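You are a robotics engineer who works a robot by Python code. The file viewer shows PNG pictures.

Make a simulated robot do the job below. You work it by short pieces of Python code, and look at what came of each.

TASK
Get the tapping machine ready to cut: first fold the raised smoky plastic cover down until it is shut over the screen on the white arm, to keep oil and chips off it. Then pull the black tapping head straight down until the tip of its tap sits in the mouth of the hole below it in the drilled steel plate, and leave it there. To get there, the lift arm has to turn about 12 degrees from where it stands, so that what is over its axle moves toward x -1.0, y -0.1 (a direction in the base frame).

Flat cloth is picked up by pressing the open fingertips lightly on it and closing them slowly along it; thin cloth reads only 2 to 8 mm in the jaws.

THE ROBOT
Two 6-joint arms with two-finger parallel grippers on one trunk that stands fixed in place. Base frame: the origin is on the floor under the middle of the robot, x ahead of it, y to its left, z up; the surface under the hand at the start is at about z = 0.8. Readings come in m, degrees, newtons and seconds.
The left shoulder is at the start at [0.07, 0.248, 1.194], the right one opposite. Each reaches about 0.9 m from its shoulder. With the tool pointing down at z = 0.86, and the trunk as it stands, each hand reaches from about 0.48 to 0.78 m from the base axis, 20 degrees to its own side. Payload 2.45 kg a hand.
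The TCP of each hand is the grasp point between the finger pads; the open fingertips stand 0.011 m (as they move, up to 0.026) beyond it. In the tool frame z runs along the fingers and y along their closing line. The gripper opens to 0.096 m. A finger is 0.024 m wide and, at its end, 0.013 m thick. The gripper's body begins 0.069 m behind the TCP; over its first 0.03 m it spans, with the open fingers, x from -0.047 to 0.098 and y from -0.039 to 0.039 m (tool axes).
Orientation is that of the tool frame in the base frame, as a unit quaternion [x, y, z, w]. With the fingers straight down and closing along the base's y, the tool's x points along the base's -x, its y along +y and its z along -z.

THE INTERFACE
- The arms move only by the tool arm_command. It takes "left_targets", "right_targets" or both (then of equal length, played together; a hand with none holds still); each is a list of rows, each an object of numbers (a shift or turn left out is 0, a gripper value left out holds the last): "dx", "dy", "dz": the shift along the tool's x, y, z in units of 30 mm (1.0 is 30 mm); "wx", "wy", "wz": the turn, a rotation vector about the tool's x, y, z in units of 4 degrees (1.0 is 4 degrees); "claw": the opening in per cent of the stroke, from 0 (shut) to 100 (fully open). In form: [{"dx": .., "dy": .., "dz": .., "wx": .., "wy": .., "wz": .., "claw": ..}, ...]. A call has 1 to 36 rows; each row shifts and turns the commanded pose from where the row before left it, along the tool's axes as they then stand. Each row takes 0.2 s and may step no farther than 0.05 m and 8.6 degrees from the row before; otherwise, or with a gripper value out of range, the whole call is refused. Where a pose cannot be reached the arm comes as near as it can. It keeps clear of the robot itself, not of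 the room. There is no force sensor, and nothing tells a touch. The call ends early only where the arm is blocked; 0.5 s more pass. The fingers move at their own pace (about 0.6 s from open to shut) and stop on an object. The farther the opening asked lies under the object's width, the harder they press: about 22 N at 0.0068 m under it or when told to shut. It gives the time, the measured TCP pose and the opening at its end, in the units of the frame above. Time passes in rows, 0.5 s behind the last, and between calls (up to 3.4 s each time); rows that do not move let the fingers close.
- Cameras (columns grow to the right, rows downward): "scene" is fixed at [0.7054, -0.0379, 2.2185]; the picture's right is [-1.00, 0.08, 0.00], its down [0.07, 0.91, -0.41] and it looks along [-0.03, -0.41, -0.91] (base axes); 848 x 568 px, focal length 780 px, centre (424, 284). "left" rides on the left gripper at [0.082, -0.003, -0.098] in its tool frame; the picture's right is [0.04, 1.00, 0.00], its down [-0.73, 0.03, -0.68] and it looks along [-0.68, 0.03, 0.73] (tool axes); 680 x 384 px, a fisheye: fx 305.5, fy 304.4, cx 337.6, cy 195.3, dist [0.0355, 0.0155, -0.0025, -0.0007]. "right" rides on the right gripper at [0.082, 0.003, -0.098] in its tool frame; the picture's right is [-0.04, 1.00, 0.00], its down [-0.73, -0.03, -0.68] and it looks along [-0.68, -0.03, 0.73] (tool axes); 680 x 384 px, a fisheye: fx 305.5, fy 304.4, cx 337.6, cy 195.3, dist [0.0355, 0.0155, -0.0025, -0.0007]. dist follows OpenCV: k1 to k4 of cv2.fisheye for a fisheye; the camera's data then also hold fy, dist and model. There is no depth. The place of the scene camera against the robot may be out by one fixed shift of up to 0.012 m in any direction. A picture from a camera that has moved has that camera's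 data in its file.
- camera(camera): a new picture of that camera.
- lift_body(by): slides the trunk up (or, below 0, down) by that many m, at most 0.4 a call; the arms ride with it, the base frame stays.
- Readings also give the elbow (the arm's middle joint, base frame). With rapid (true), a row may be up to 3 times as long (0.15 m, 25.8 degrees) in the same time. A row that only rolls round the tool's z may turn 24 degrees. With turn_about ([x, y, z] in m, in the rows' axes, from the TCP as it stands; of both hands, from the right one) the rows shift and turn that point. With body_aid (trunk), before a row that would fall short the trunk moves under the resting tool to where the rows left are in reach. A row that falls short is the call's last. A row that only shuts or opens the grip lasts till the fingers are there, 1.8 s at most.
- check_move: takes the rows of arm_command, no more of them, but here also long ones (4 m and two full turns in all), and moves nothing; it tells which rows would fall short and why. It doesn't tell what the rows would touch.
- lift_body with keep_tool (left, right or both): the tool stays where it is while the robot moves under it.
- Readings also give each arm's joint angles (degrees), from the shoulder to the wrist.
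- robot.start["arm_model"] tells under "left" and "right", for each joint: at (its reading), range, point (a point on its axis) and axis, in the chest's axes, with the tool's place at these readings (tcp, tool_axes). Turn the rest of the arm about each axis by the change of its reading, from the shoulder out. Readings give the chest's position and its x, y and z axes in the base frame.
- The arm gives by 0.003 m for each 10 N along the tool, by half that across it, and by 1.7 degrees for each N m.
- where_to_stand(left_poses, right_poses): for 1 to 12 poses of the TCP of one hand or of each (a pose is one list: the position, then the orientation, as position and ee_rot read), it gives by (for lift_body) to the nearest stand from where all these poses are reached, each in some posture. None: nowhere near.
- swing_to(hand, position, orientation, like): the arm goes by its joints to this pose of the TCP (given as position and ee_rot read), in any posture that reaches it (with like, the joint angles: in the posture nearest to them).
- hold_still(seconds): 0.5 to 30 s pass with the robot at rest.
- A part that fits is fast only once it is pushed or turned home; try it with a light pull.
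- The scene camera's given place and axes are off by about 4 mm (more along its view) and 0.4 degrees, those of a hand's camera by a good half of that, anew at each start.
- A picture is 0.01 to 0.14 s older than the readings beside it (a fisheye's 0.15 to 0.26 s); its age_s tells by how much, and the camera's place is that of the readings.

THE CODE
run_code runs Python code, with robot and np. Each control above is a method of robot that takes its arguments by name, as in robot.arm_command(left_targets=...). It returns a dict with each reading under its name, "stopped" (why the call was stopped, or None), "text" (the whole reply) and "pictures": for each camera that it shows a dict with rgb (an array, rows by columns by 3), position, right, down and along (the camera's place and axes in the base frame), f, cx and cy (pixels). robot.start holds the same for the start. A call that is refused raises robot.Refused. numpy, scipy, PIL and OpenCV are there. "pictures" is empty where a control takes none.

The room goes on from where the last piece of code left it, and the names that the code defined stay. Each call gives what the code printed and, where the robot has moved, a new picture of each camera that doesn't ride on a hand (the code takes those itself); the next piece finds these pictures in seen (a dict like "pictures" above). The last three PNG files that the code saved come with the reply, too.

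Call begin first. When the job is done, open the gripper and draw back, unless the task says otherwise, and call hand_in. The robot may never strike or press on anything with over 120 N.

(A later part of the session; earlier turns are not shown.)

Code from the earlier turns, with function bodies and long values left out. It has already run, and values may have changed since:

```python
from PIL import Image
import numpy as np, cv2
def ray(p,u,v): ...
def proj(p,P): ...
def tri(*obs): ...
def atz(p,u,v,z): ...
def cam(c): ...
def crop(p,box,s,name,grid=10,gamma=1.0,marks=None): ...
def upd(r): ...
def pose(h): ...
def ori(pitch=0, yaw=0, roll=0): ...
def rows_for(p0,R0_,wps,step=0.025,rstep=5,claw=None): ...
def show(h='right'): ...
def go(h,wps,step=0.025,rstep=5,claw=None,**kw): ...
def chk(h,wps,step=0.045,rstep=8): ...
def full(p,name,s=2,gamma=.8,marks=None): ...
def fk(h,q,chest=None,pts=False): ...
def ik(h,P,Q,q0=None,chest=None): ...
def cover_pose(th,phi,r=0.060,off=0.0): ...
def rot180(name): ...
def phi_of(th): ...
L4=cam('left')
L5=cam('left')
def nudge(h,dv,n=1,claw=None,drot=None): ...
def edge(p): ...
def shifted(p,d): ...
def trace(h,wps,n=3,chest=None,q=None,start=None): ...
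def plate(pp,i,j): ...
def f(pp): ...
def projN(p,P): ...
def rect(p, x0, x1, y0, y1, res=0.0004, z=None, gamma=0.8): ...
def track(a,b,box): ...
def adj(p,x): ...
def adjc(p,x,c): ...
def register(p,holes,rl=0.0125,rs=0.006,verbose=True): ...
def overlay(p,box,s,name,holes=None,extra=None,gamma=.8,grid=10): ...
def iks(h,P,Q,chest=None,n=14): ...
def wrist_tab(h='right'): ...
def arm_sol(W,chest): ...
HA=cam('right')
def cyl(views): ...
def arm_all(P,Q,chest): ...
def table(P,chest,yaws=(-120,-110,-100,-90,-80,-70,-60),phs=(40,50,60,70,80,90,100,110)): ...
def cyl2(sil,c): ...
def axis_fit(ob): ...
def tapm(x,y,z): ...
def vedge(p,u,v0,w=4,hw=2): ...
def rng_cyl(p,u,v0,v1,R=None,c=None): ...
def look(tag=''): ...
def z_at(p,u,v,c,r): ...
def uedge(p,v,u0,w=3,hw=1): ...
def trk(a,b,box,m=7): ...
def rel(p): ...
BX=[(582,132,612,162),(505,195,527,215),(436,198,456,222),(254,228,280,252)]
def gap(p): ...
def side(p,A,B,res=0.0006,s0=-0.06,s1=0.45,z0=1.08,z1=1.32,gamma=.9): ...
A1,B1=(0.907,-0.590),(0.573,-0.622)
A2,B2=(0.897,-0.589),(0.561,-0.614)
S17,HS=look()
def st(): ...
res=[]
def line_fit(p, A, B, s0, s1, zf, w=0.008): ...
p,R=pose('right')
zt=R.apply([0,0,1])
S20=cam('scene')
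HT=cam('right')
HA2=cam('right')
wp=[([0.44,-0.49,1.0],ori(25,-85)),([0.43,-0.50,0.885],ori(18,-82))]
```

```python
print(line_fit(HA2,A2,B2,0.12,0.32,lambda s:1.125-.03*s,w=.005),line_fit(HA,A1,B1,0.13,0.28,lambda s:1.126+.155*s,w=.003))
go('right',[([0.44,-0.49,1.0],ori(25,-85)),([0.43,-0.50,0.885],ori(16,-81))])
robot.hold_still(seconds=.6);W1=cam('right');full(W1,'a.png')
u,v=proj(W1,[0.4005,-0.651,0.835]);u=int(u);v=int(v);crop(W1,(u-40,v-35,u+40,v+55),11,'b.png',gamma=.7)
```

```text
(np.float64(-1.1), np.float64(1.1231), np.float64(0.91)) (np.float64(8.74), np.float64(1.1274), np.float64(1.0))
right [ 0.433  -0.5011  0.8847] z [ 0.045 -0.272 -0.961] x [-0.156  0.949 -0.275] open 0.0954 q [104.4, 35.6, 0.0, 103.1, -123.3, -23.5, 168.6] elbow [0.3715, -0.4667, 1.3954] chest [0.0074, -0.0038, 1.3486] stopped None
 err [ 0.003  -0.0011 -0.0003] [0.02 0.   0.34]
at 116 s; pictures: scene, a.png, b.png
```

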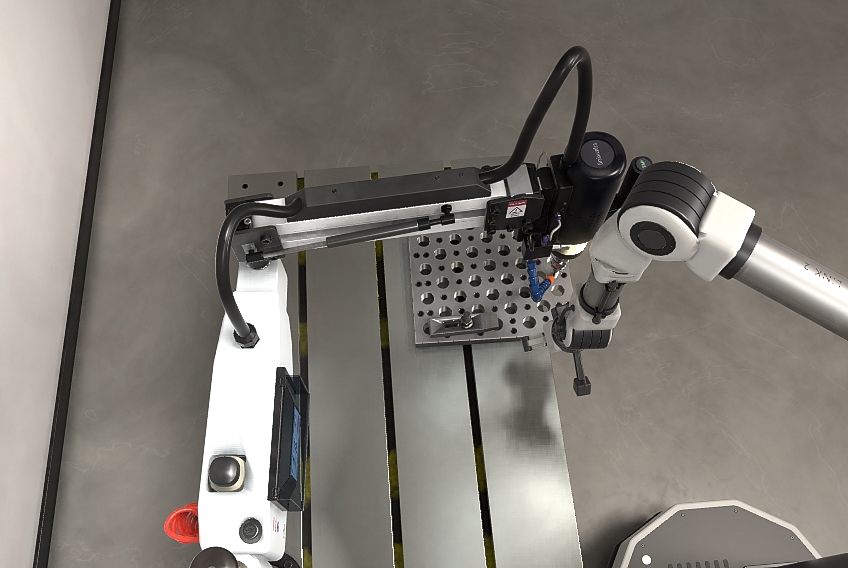

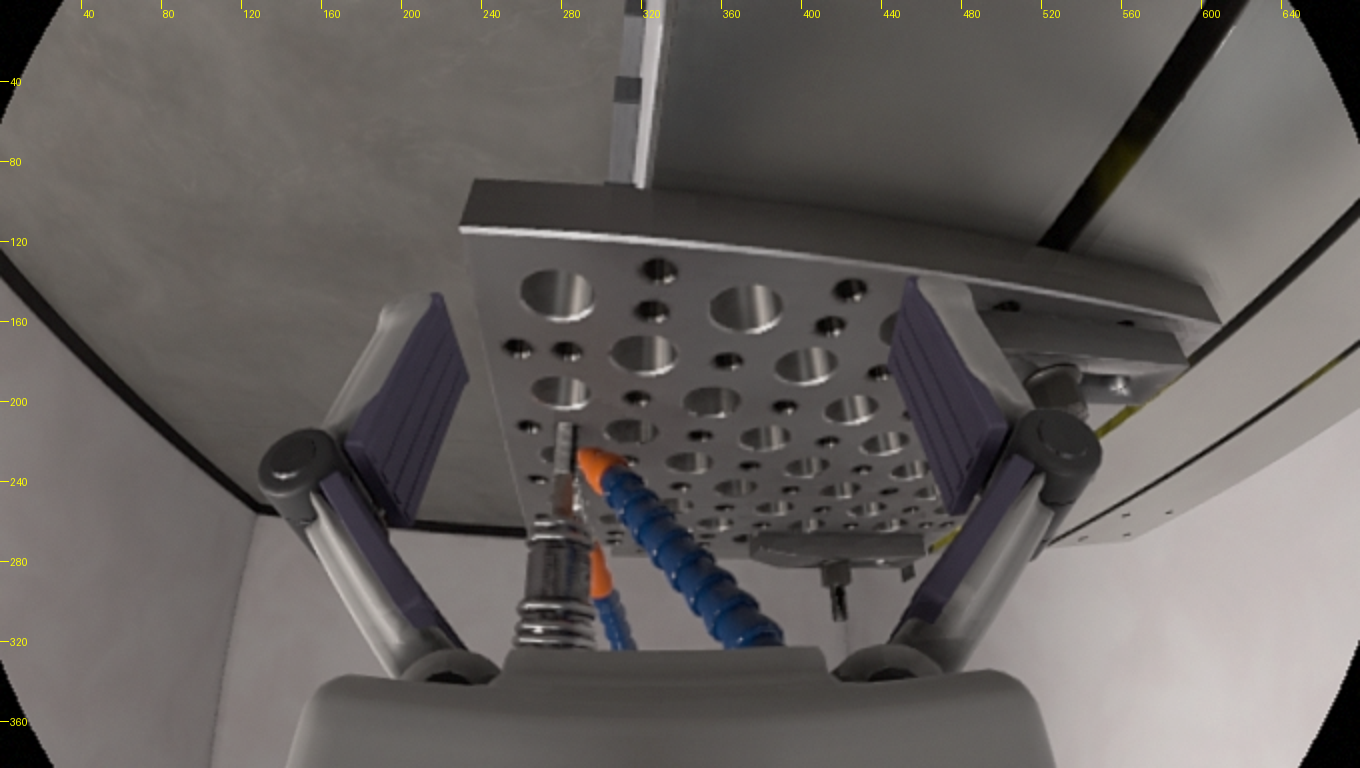

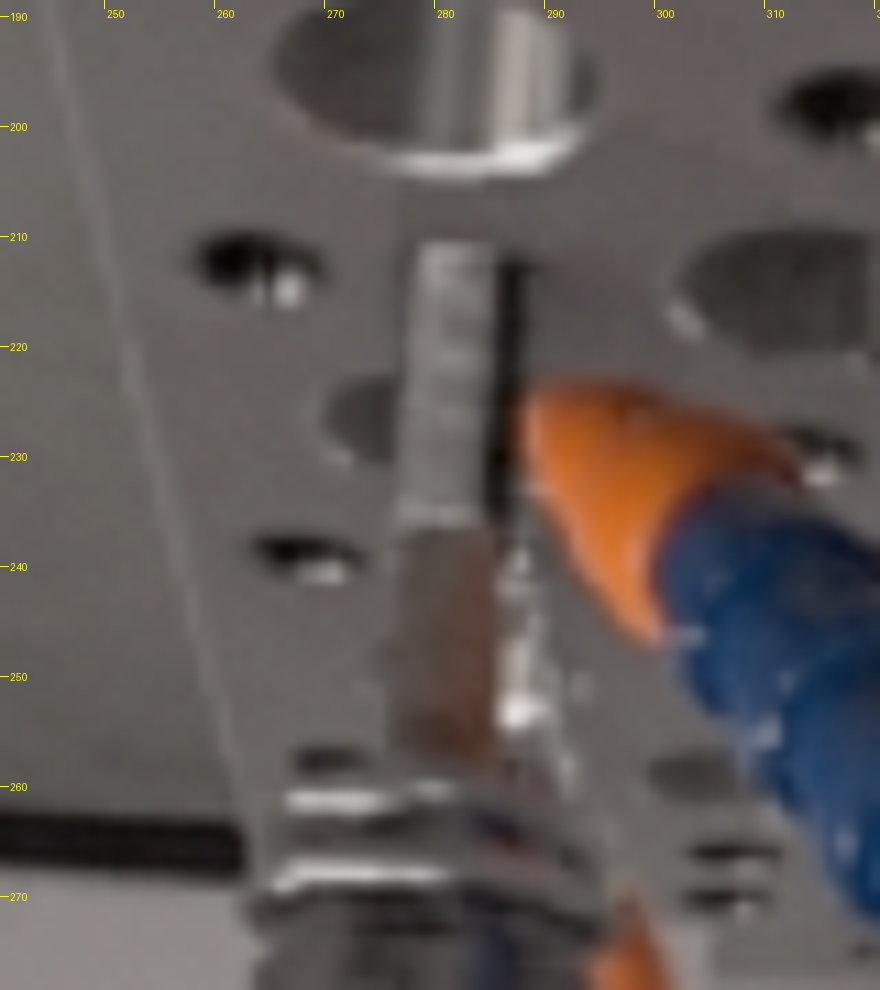

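```python
go('right',[([0.45,-0.46,0.97],ori(16,-81)),([0.55,-0.36,1.12],ori(10,-50)),([0.56,-0.27,1.30],ori(0,0))],rstep=6)
wp=[([0.74,-0.06,1.10],ori(42,-80)),([0.765,-0.075,1.06],ori(44,-75))]
trace('left',wp,n=1);r=chk('left',wp)
```

```text
right [ 0.5565 -0.2678  1.3007] z [ 0.006 -0.    -1.   ] x [-1.     0.004 -0.006] open 0.0954 q [151.5, 2.8, 0.0, 96.7, -3.1, -54.1, 0.6] elbow [0.2774, -0.2686, 1.6644] chest [0.0059, -0.0015, 1.3496] stopped None
 err [-0.0035  0.0022  0.0007] [ 0.   -0.34 -0.23]
[ 0.74 -0.06  1.1 ] [ 98.1 -15.3   0.   35.3  51.4 -54.2 -92.9] 0.0 el [0.43 0.15 1.37] wr [0.72 0.08 1.25] cam [0.72 0.06 1.12]
[ 0.765 -0.075  1.06 ] [ 82.6 -15.5   0.   10.4  44.  -54.6 -80.2] 0.0305 el [0.43 0.15 1.27] wr [0.72 0.06 1.21] cam [0.73 0.05 1.07]
5 left hand would fall short: row 5 (row 5: the arm is stretched; short by 0.011 m and 1.0 degrees; the last pose is in reach with the trunk moved by -0.05 m; with body_aid the robot looks for a place from which the rows are in reach)
at 121 s; pictures: scene
```

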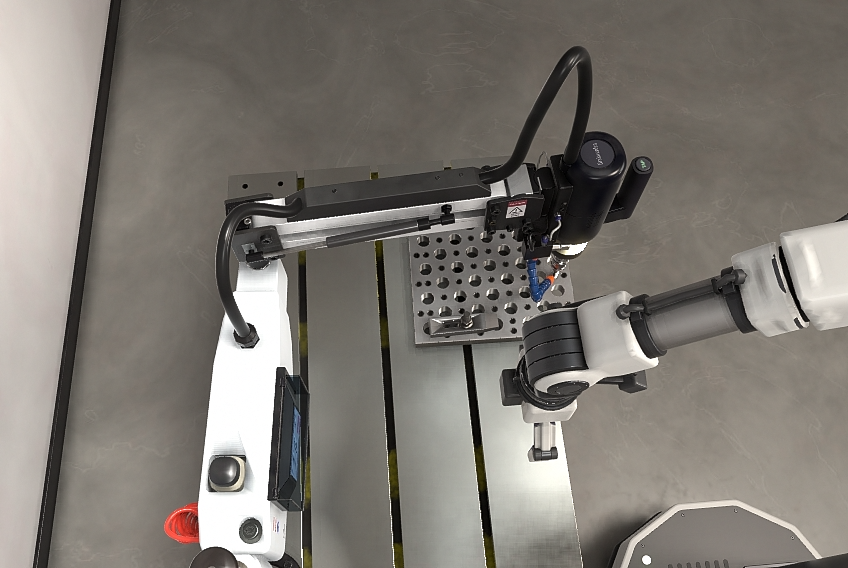

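```python
upd(robot.lift_body(by=-0.13));show('left');show('right')
wp=[([0.775,-0.09,1.06],ori(46,-76))]
r=chk('left',wp)
if 'every row' in r['text']:
    go('left',wp,step=.015)
robot.hold_still(seconds=.6);L9=cam('left');full(L9,'a.png')
u,v=proj(L9,[0.885,-0.215,1.06]);u=int(u);v=int(v);print(u,v);crop(L9,(u-50,v-75,u+50,v+75),7,'b.png',gamma=.45)
```

```text
left [ 0.7008 -0.0713  1.06  ] z [-0.019 -0.642 -0.767] x [ 0.025  0.766 -0.642] open 0.096 q [111.8, -17.6, 0.0, 46.1, 51.7, -63.5, -98.7] elbow [0.4149, 0.1326, 1.3263] chest [0.0055, -0.0011, 1.221] stopped None
right [ 0.5555 -0.2666  1.1713] z [ 0.006  0.002 -1.   ] x [-1.     0.006 -0.006] open 0.0954 q [151.3, 2.9, 0.0, 97.0, -3.1, -53.7, 0.7] elbow [0.2761, -0.2672, 1.5375] chest [0.0055, -0.0011, 1.221] stopped None
3 left hand would fall short: row 3 (row 3: the arm is stretched; short by 0.009 m and 2.0 degrees; no clear posture reaches the last pose from here; it does with the tool turned by [-17.0, -19.0, 15.0] degrees about the base axes; with body_aid the robot looks for a place from which the rows are in reach)
521 211
at 123 s; pictures: scene, a.png, b.png
```

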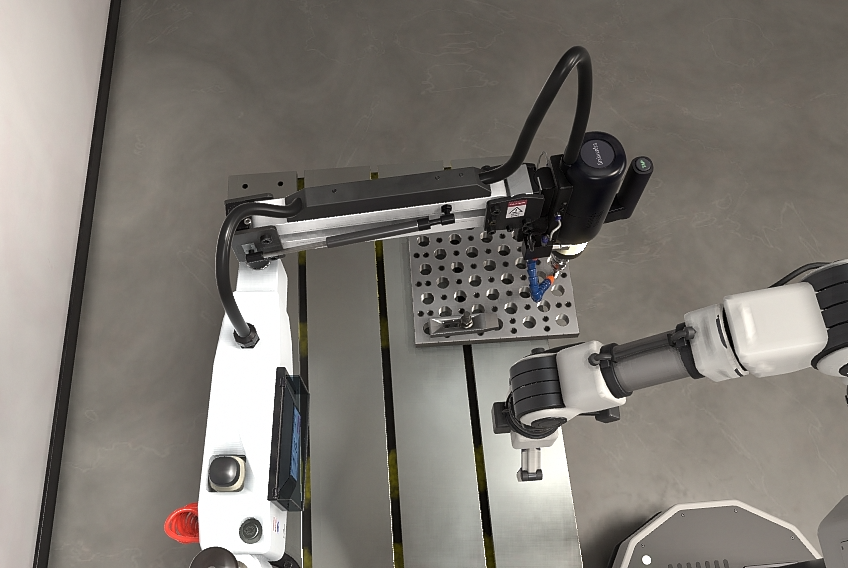

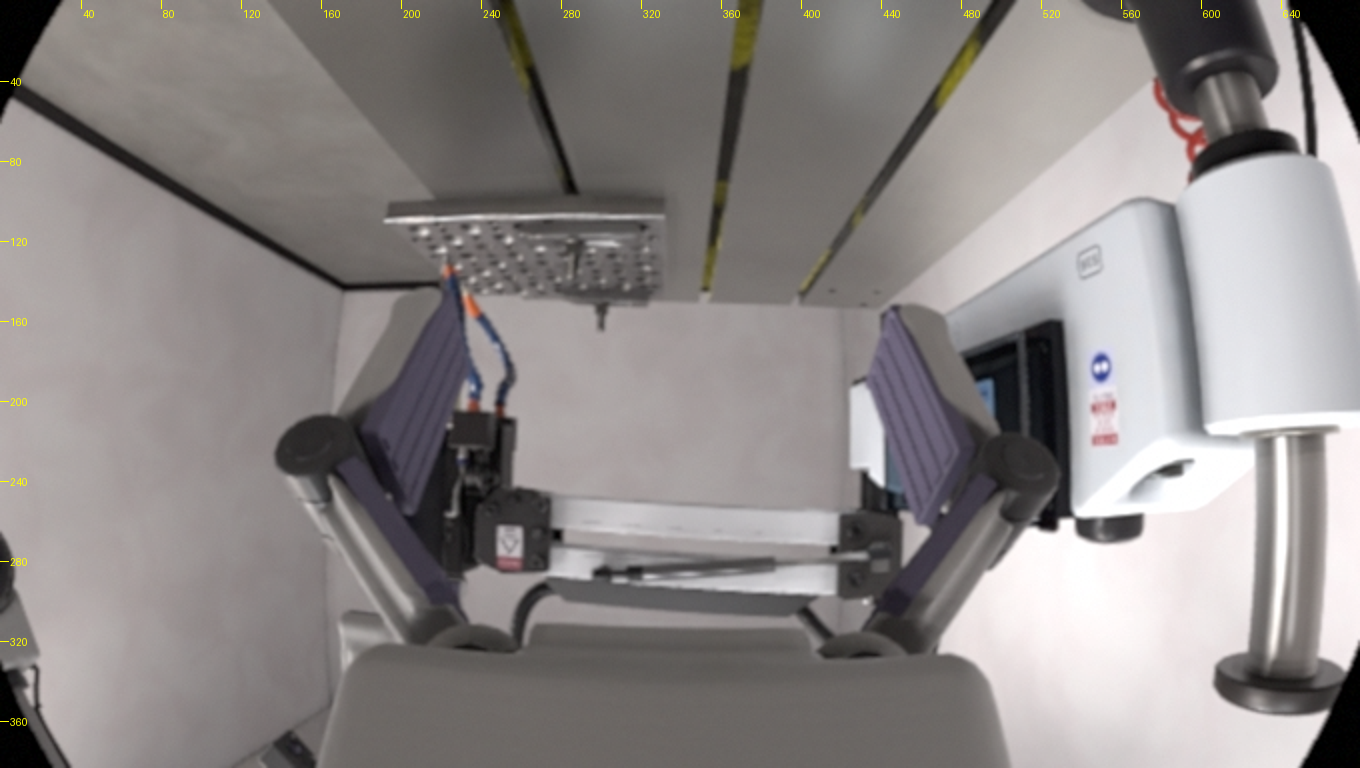

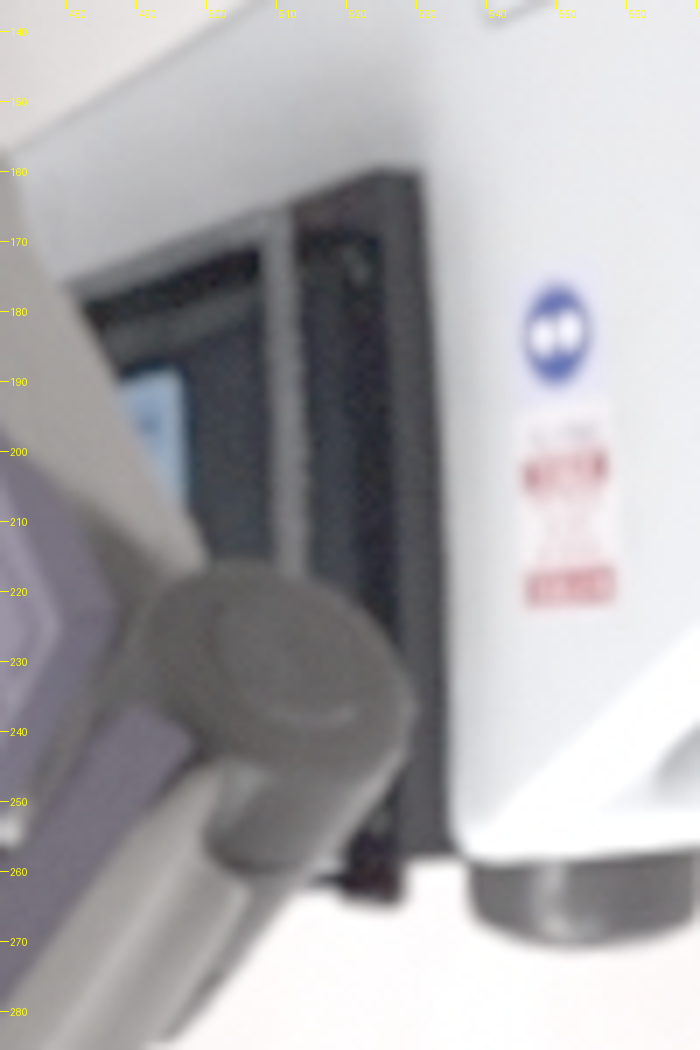

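```python
wp=[([0.775,-0.06,1.06],ori(46,-62))]
r=chk('left',wp)
if 'every row' in r['text']:
    go('left',wp,step=.015,rstep=4)
robot.hold_still(seconds=.6);L9=cam('left')
# rectify on the cover's +y side wall
def sidex(p,y,x0=.85,x1=.925,z0=.985,z1=1.13,res=.00015):
    X,Z=np.meshgrid(np.arange(x0,x1,res),np.arange(z1,z0,-res));uv=projN(p,np.dstack([X,np.full_like(X,y),Z])).astype(np.float32)
    a=cv2.remap(p['rgb'],uv[...,0],uv[...,1],cv2.INTER_CUBIC);return (255*(a/255.)**.42).astype(np.uint8)
Image.fromarray(np.hstack([sidex(L9,-0.213),sidex(L5,-0.213),sidex(L4,-0.213)])).save('b.png');full(L9,'a.png')
```

```text
4 every row is in reach
left [ 0.7756 -0.0602  1.06  ] z [ 0.336 -0.636 -0.695] x [-0.32   0.616 -0.719] open 0.096 q [110.9, -16.7, 0.0, 47.4, 60.4, -42.7, -84.4] elbow [0.4204, 0.1378, 1.3231] chest [0.0059, -0.0011, 1.2209] stopped None
 err [ 0.0006 -0.0002  0.    ] [ 0.08 -0.16 -0.36]
at 126 s; pictures: scene, b.png, a.png
```

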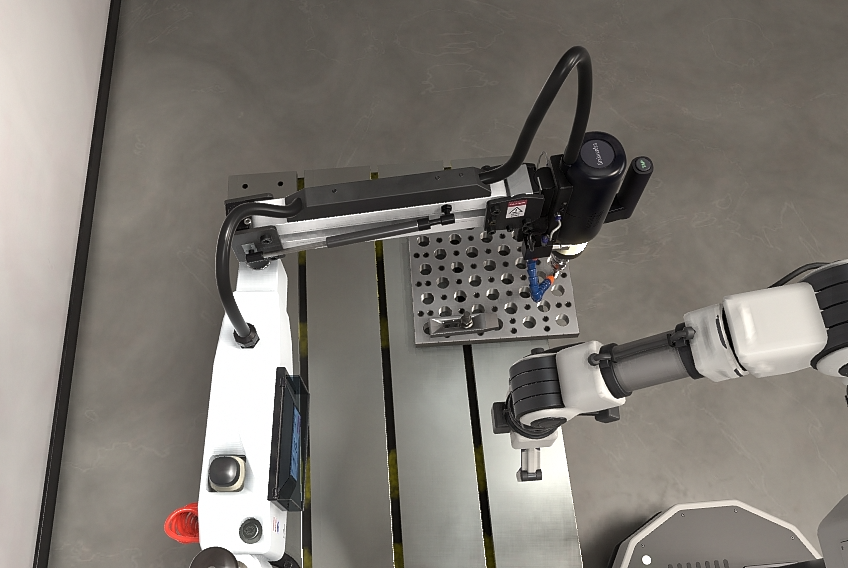

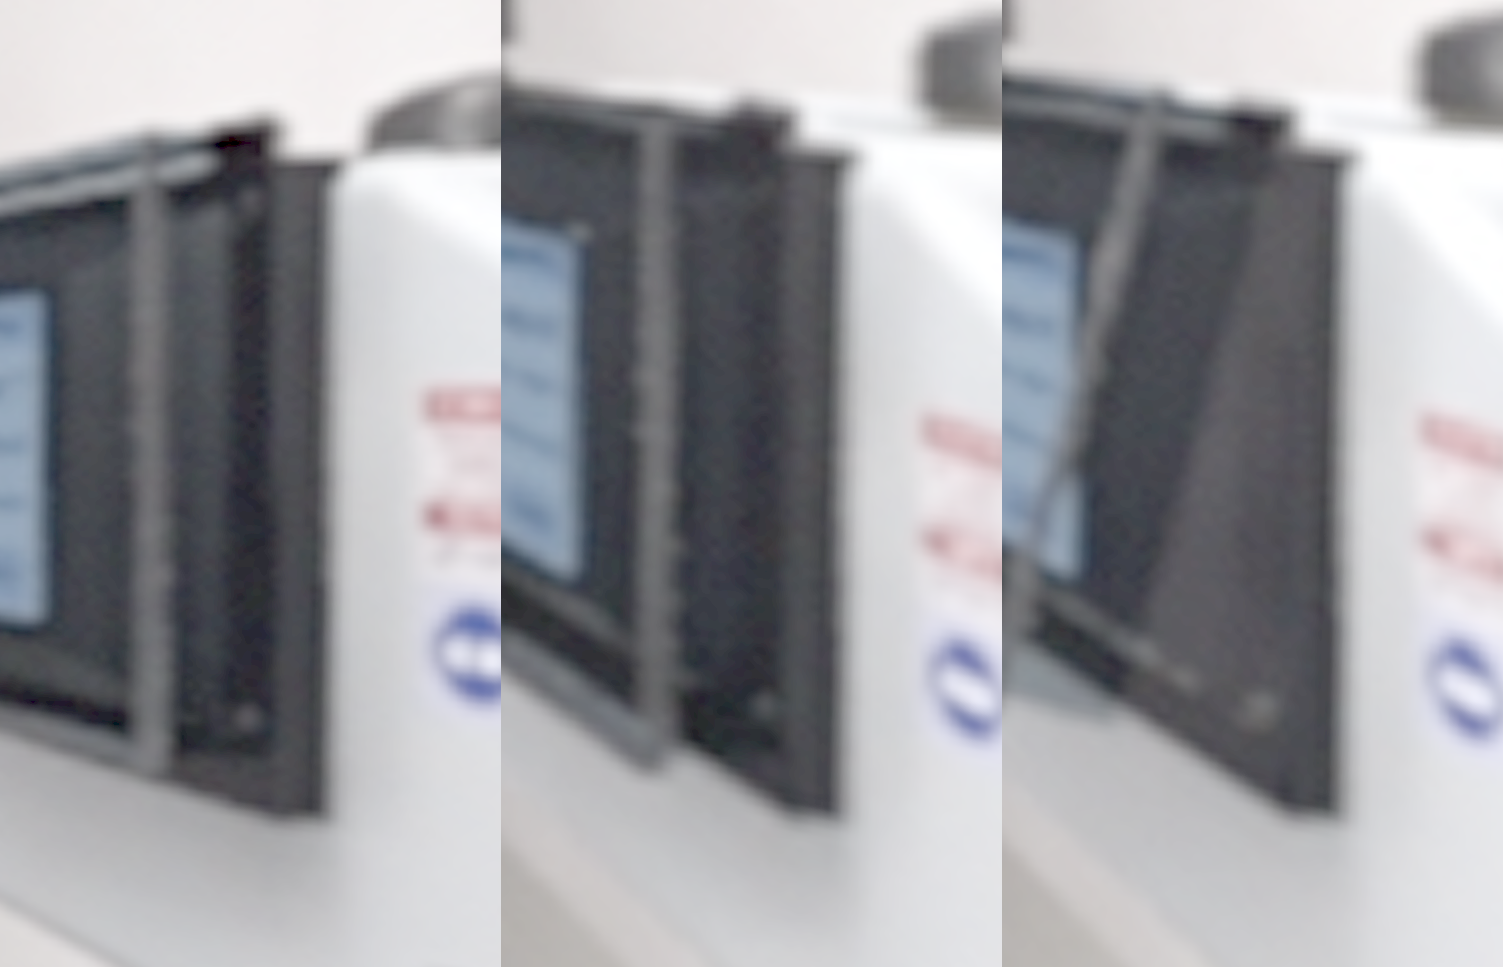

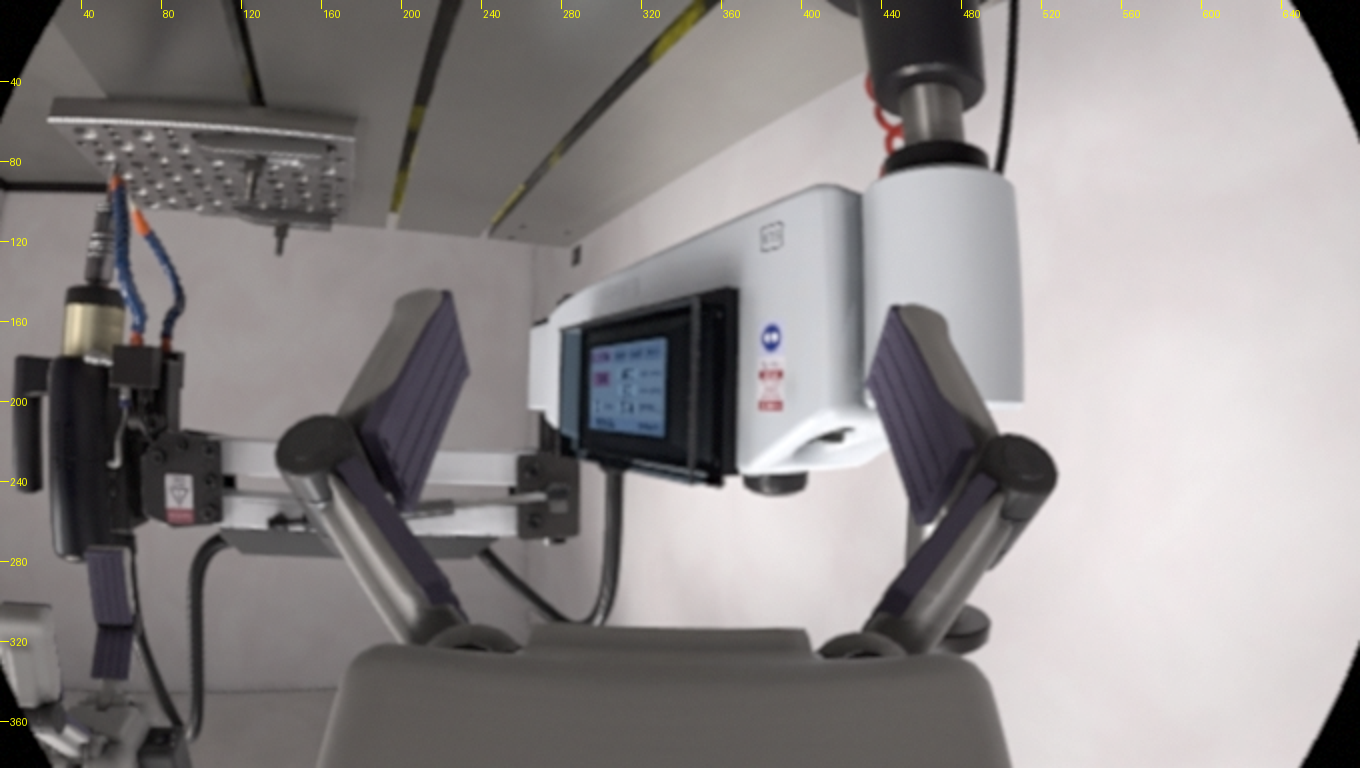

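```python
go('left',[([0.70,0.03,1.12],ori(30,-50)),([0.57,0.24,1.30],ori(0,0))])
go('right',[([0.56,-0.25,1.30],ori(0,0))])
Sa=cam('scene');robot.hold_still(seconds=20);Sb=cam('scene')
print([tuple(map(float,track(S20,Sa,bx)[0])) for bx in BX],[tuple(map(float,track(S20,Sb,bx)[0])) for bx in BX])
print('cover',track(Sa,Sb,(270,380,312,500)))
crop(Sb,(500,225,600,320),9,'a.png',gamma=.8)
```

```text
left [0.5684 0.241  1.2988] z [-0.004 -0.    -1.   ] x [-1.    -0.008  0.004] open 0.096 q [155.7, -0.9, 0.0, 79.3, 0.9, -76.3, 0.6] elbow [0.2528, 0.2381, 1.5504] chest [0.0042, 0.0004, 1.2208] stopped None
 err [-0.0016  0.001  -0.0012] [0.   0.23 0.46]
right [ 0.5581 -0.2493  1.3002] z [-0.004 -0.    -1.   ] x [-1.    -0.002  0.004] open 0.0954 q [157.3, 0.1, 0.0, 81.4, -0.1, -75.8, -0.3] elbow [0.2415, -0.2476, 1.5559] chest [0.0039, 0.0006, 1.2208] stopped None
 err [-0.0019  0.0007  0.0002] [0.   0.23 0.11]
[(0.0, 0.0), (0.0, 0.0), (0.0, 0.0), (0.0, 0.0)] [(0.0, 0.0), (0.0, 0.0), (0.0, 0.0), (0.0, 0.0)]
cover (array([0., 0.]), 0.999)
at 152 s; pictures: scene, a.png
```

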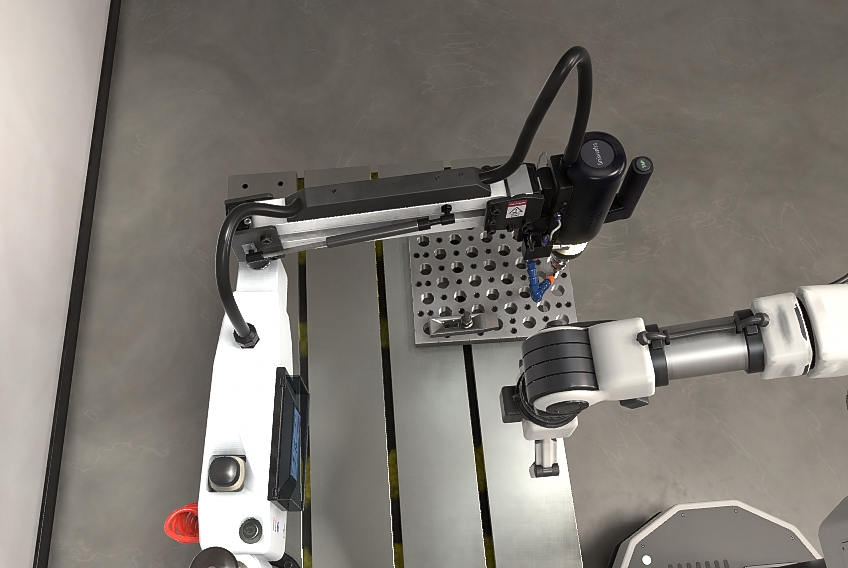

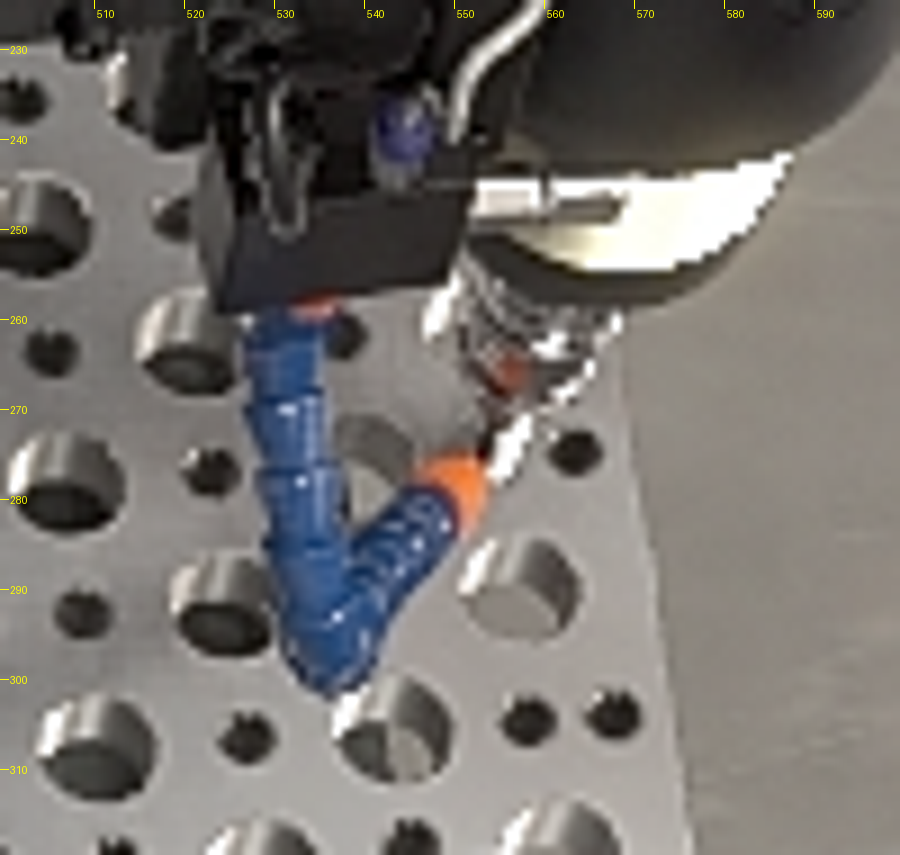

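Request:
hand_in()

```text
Handed in.
```

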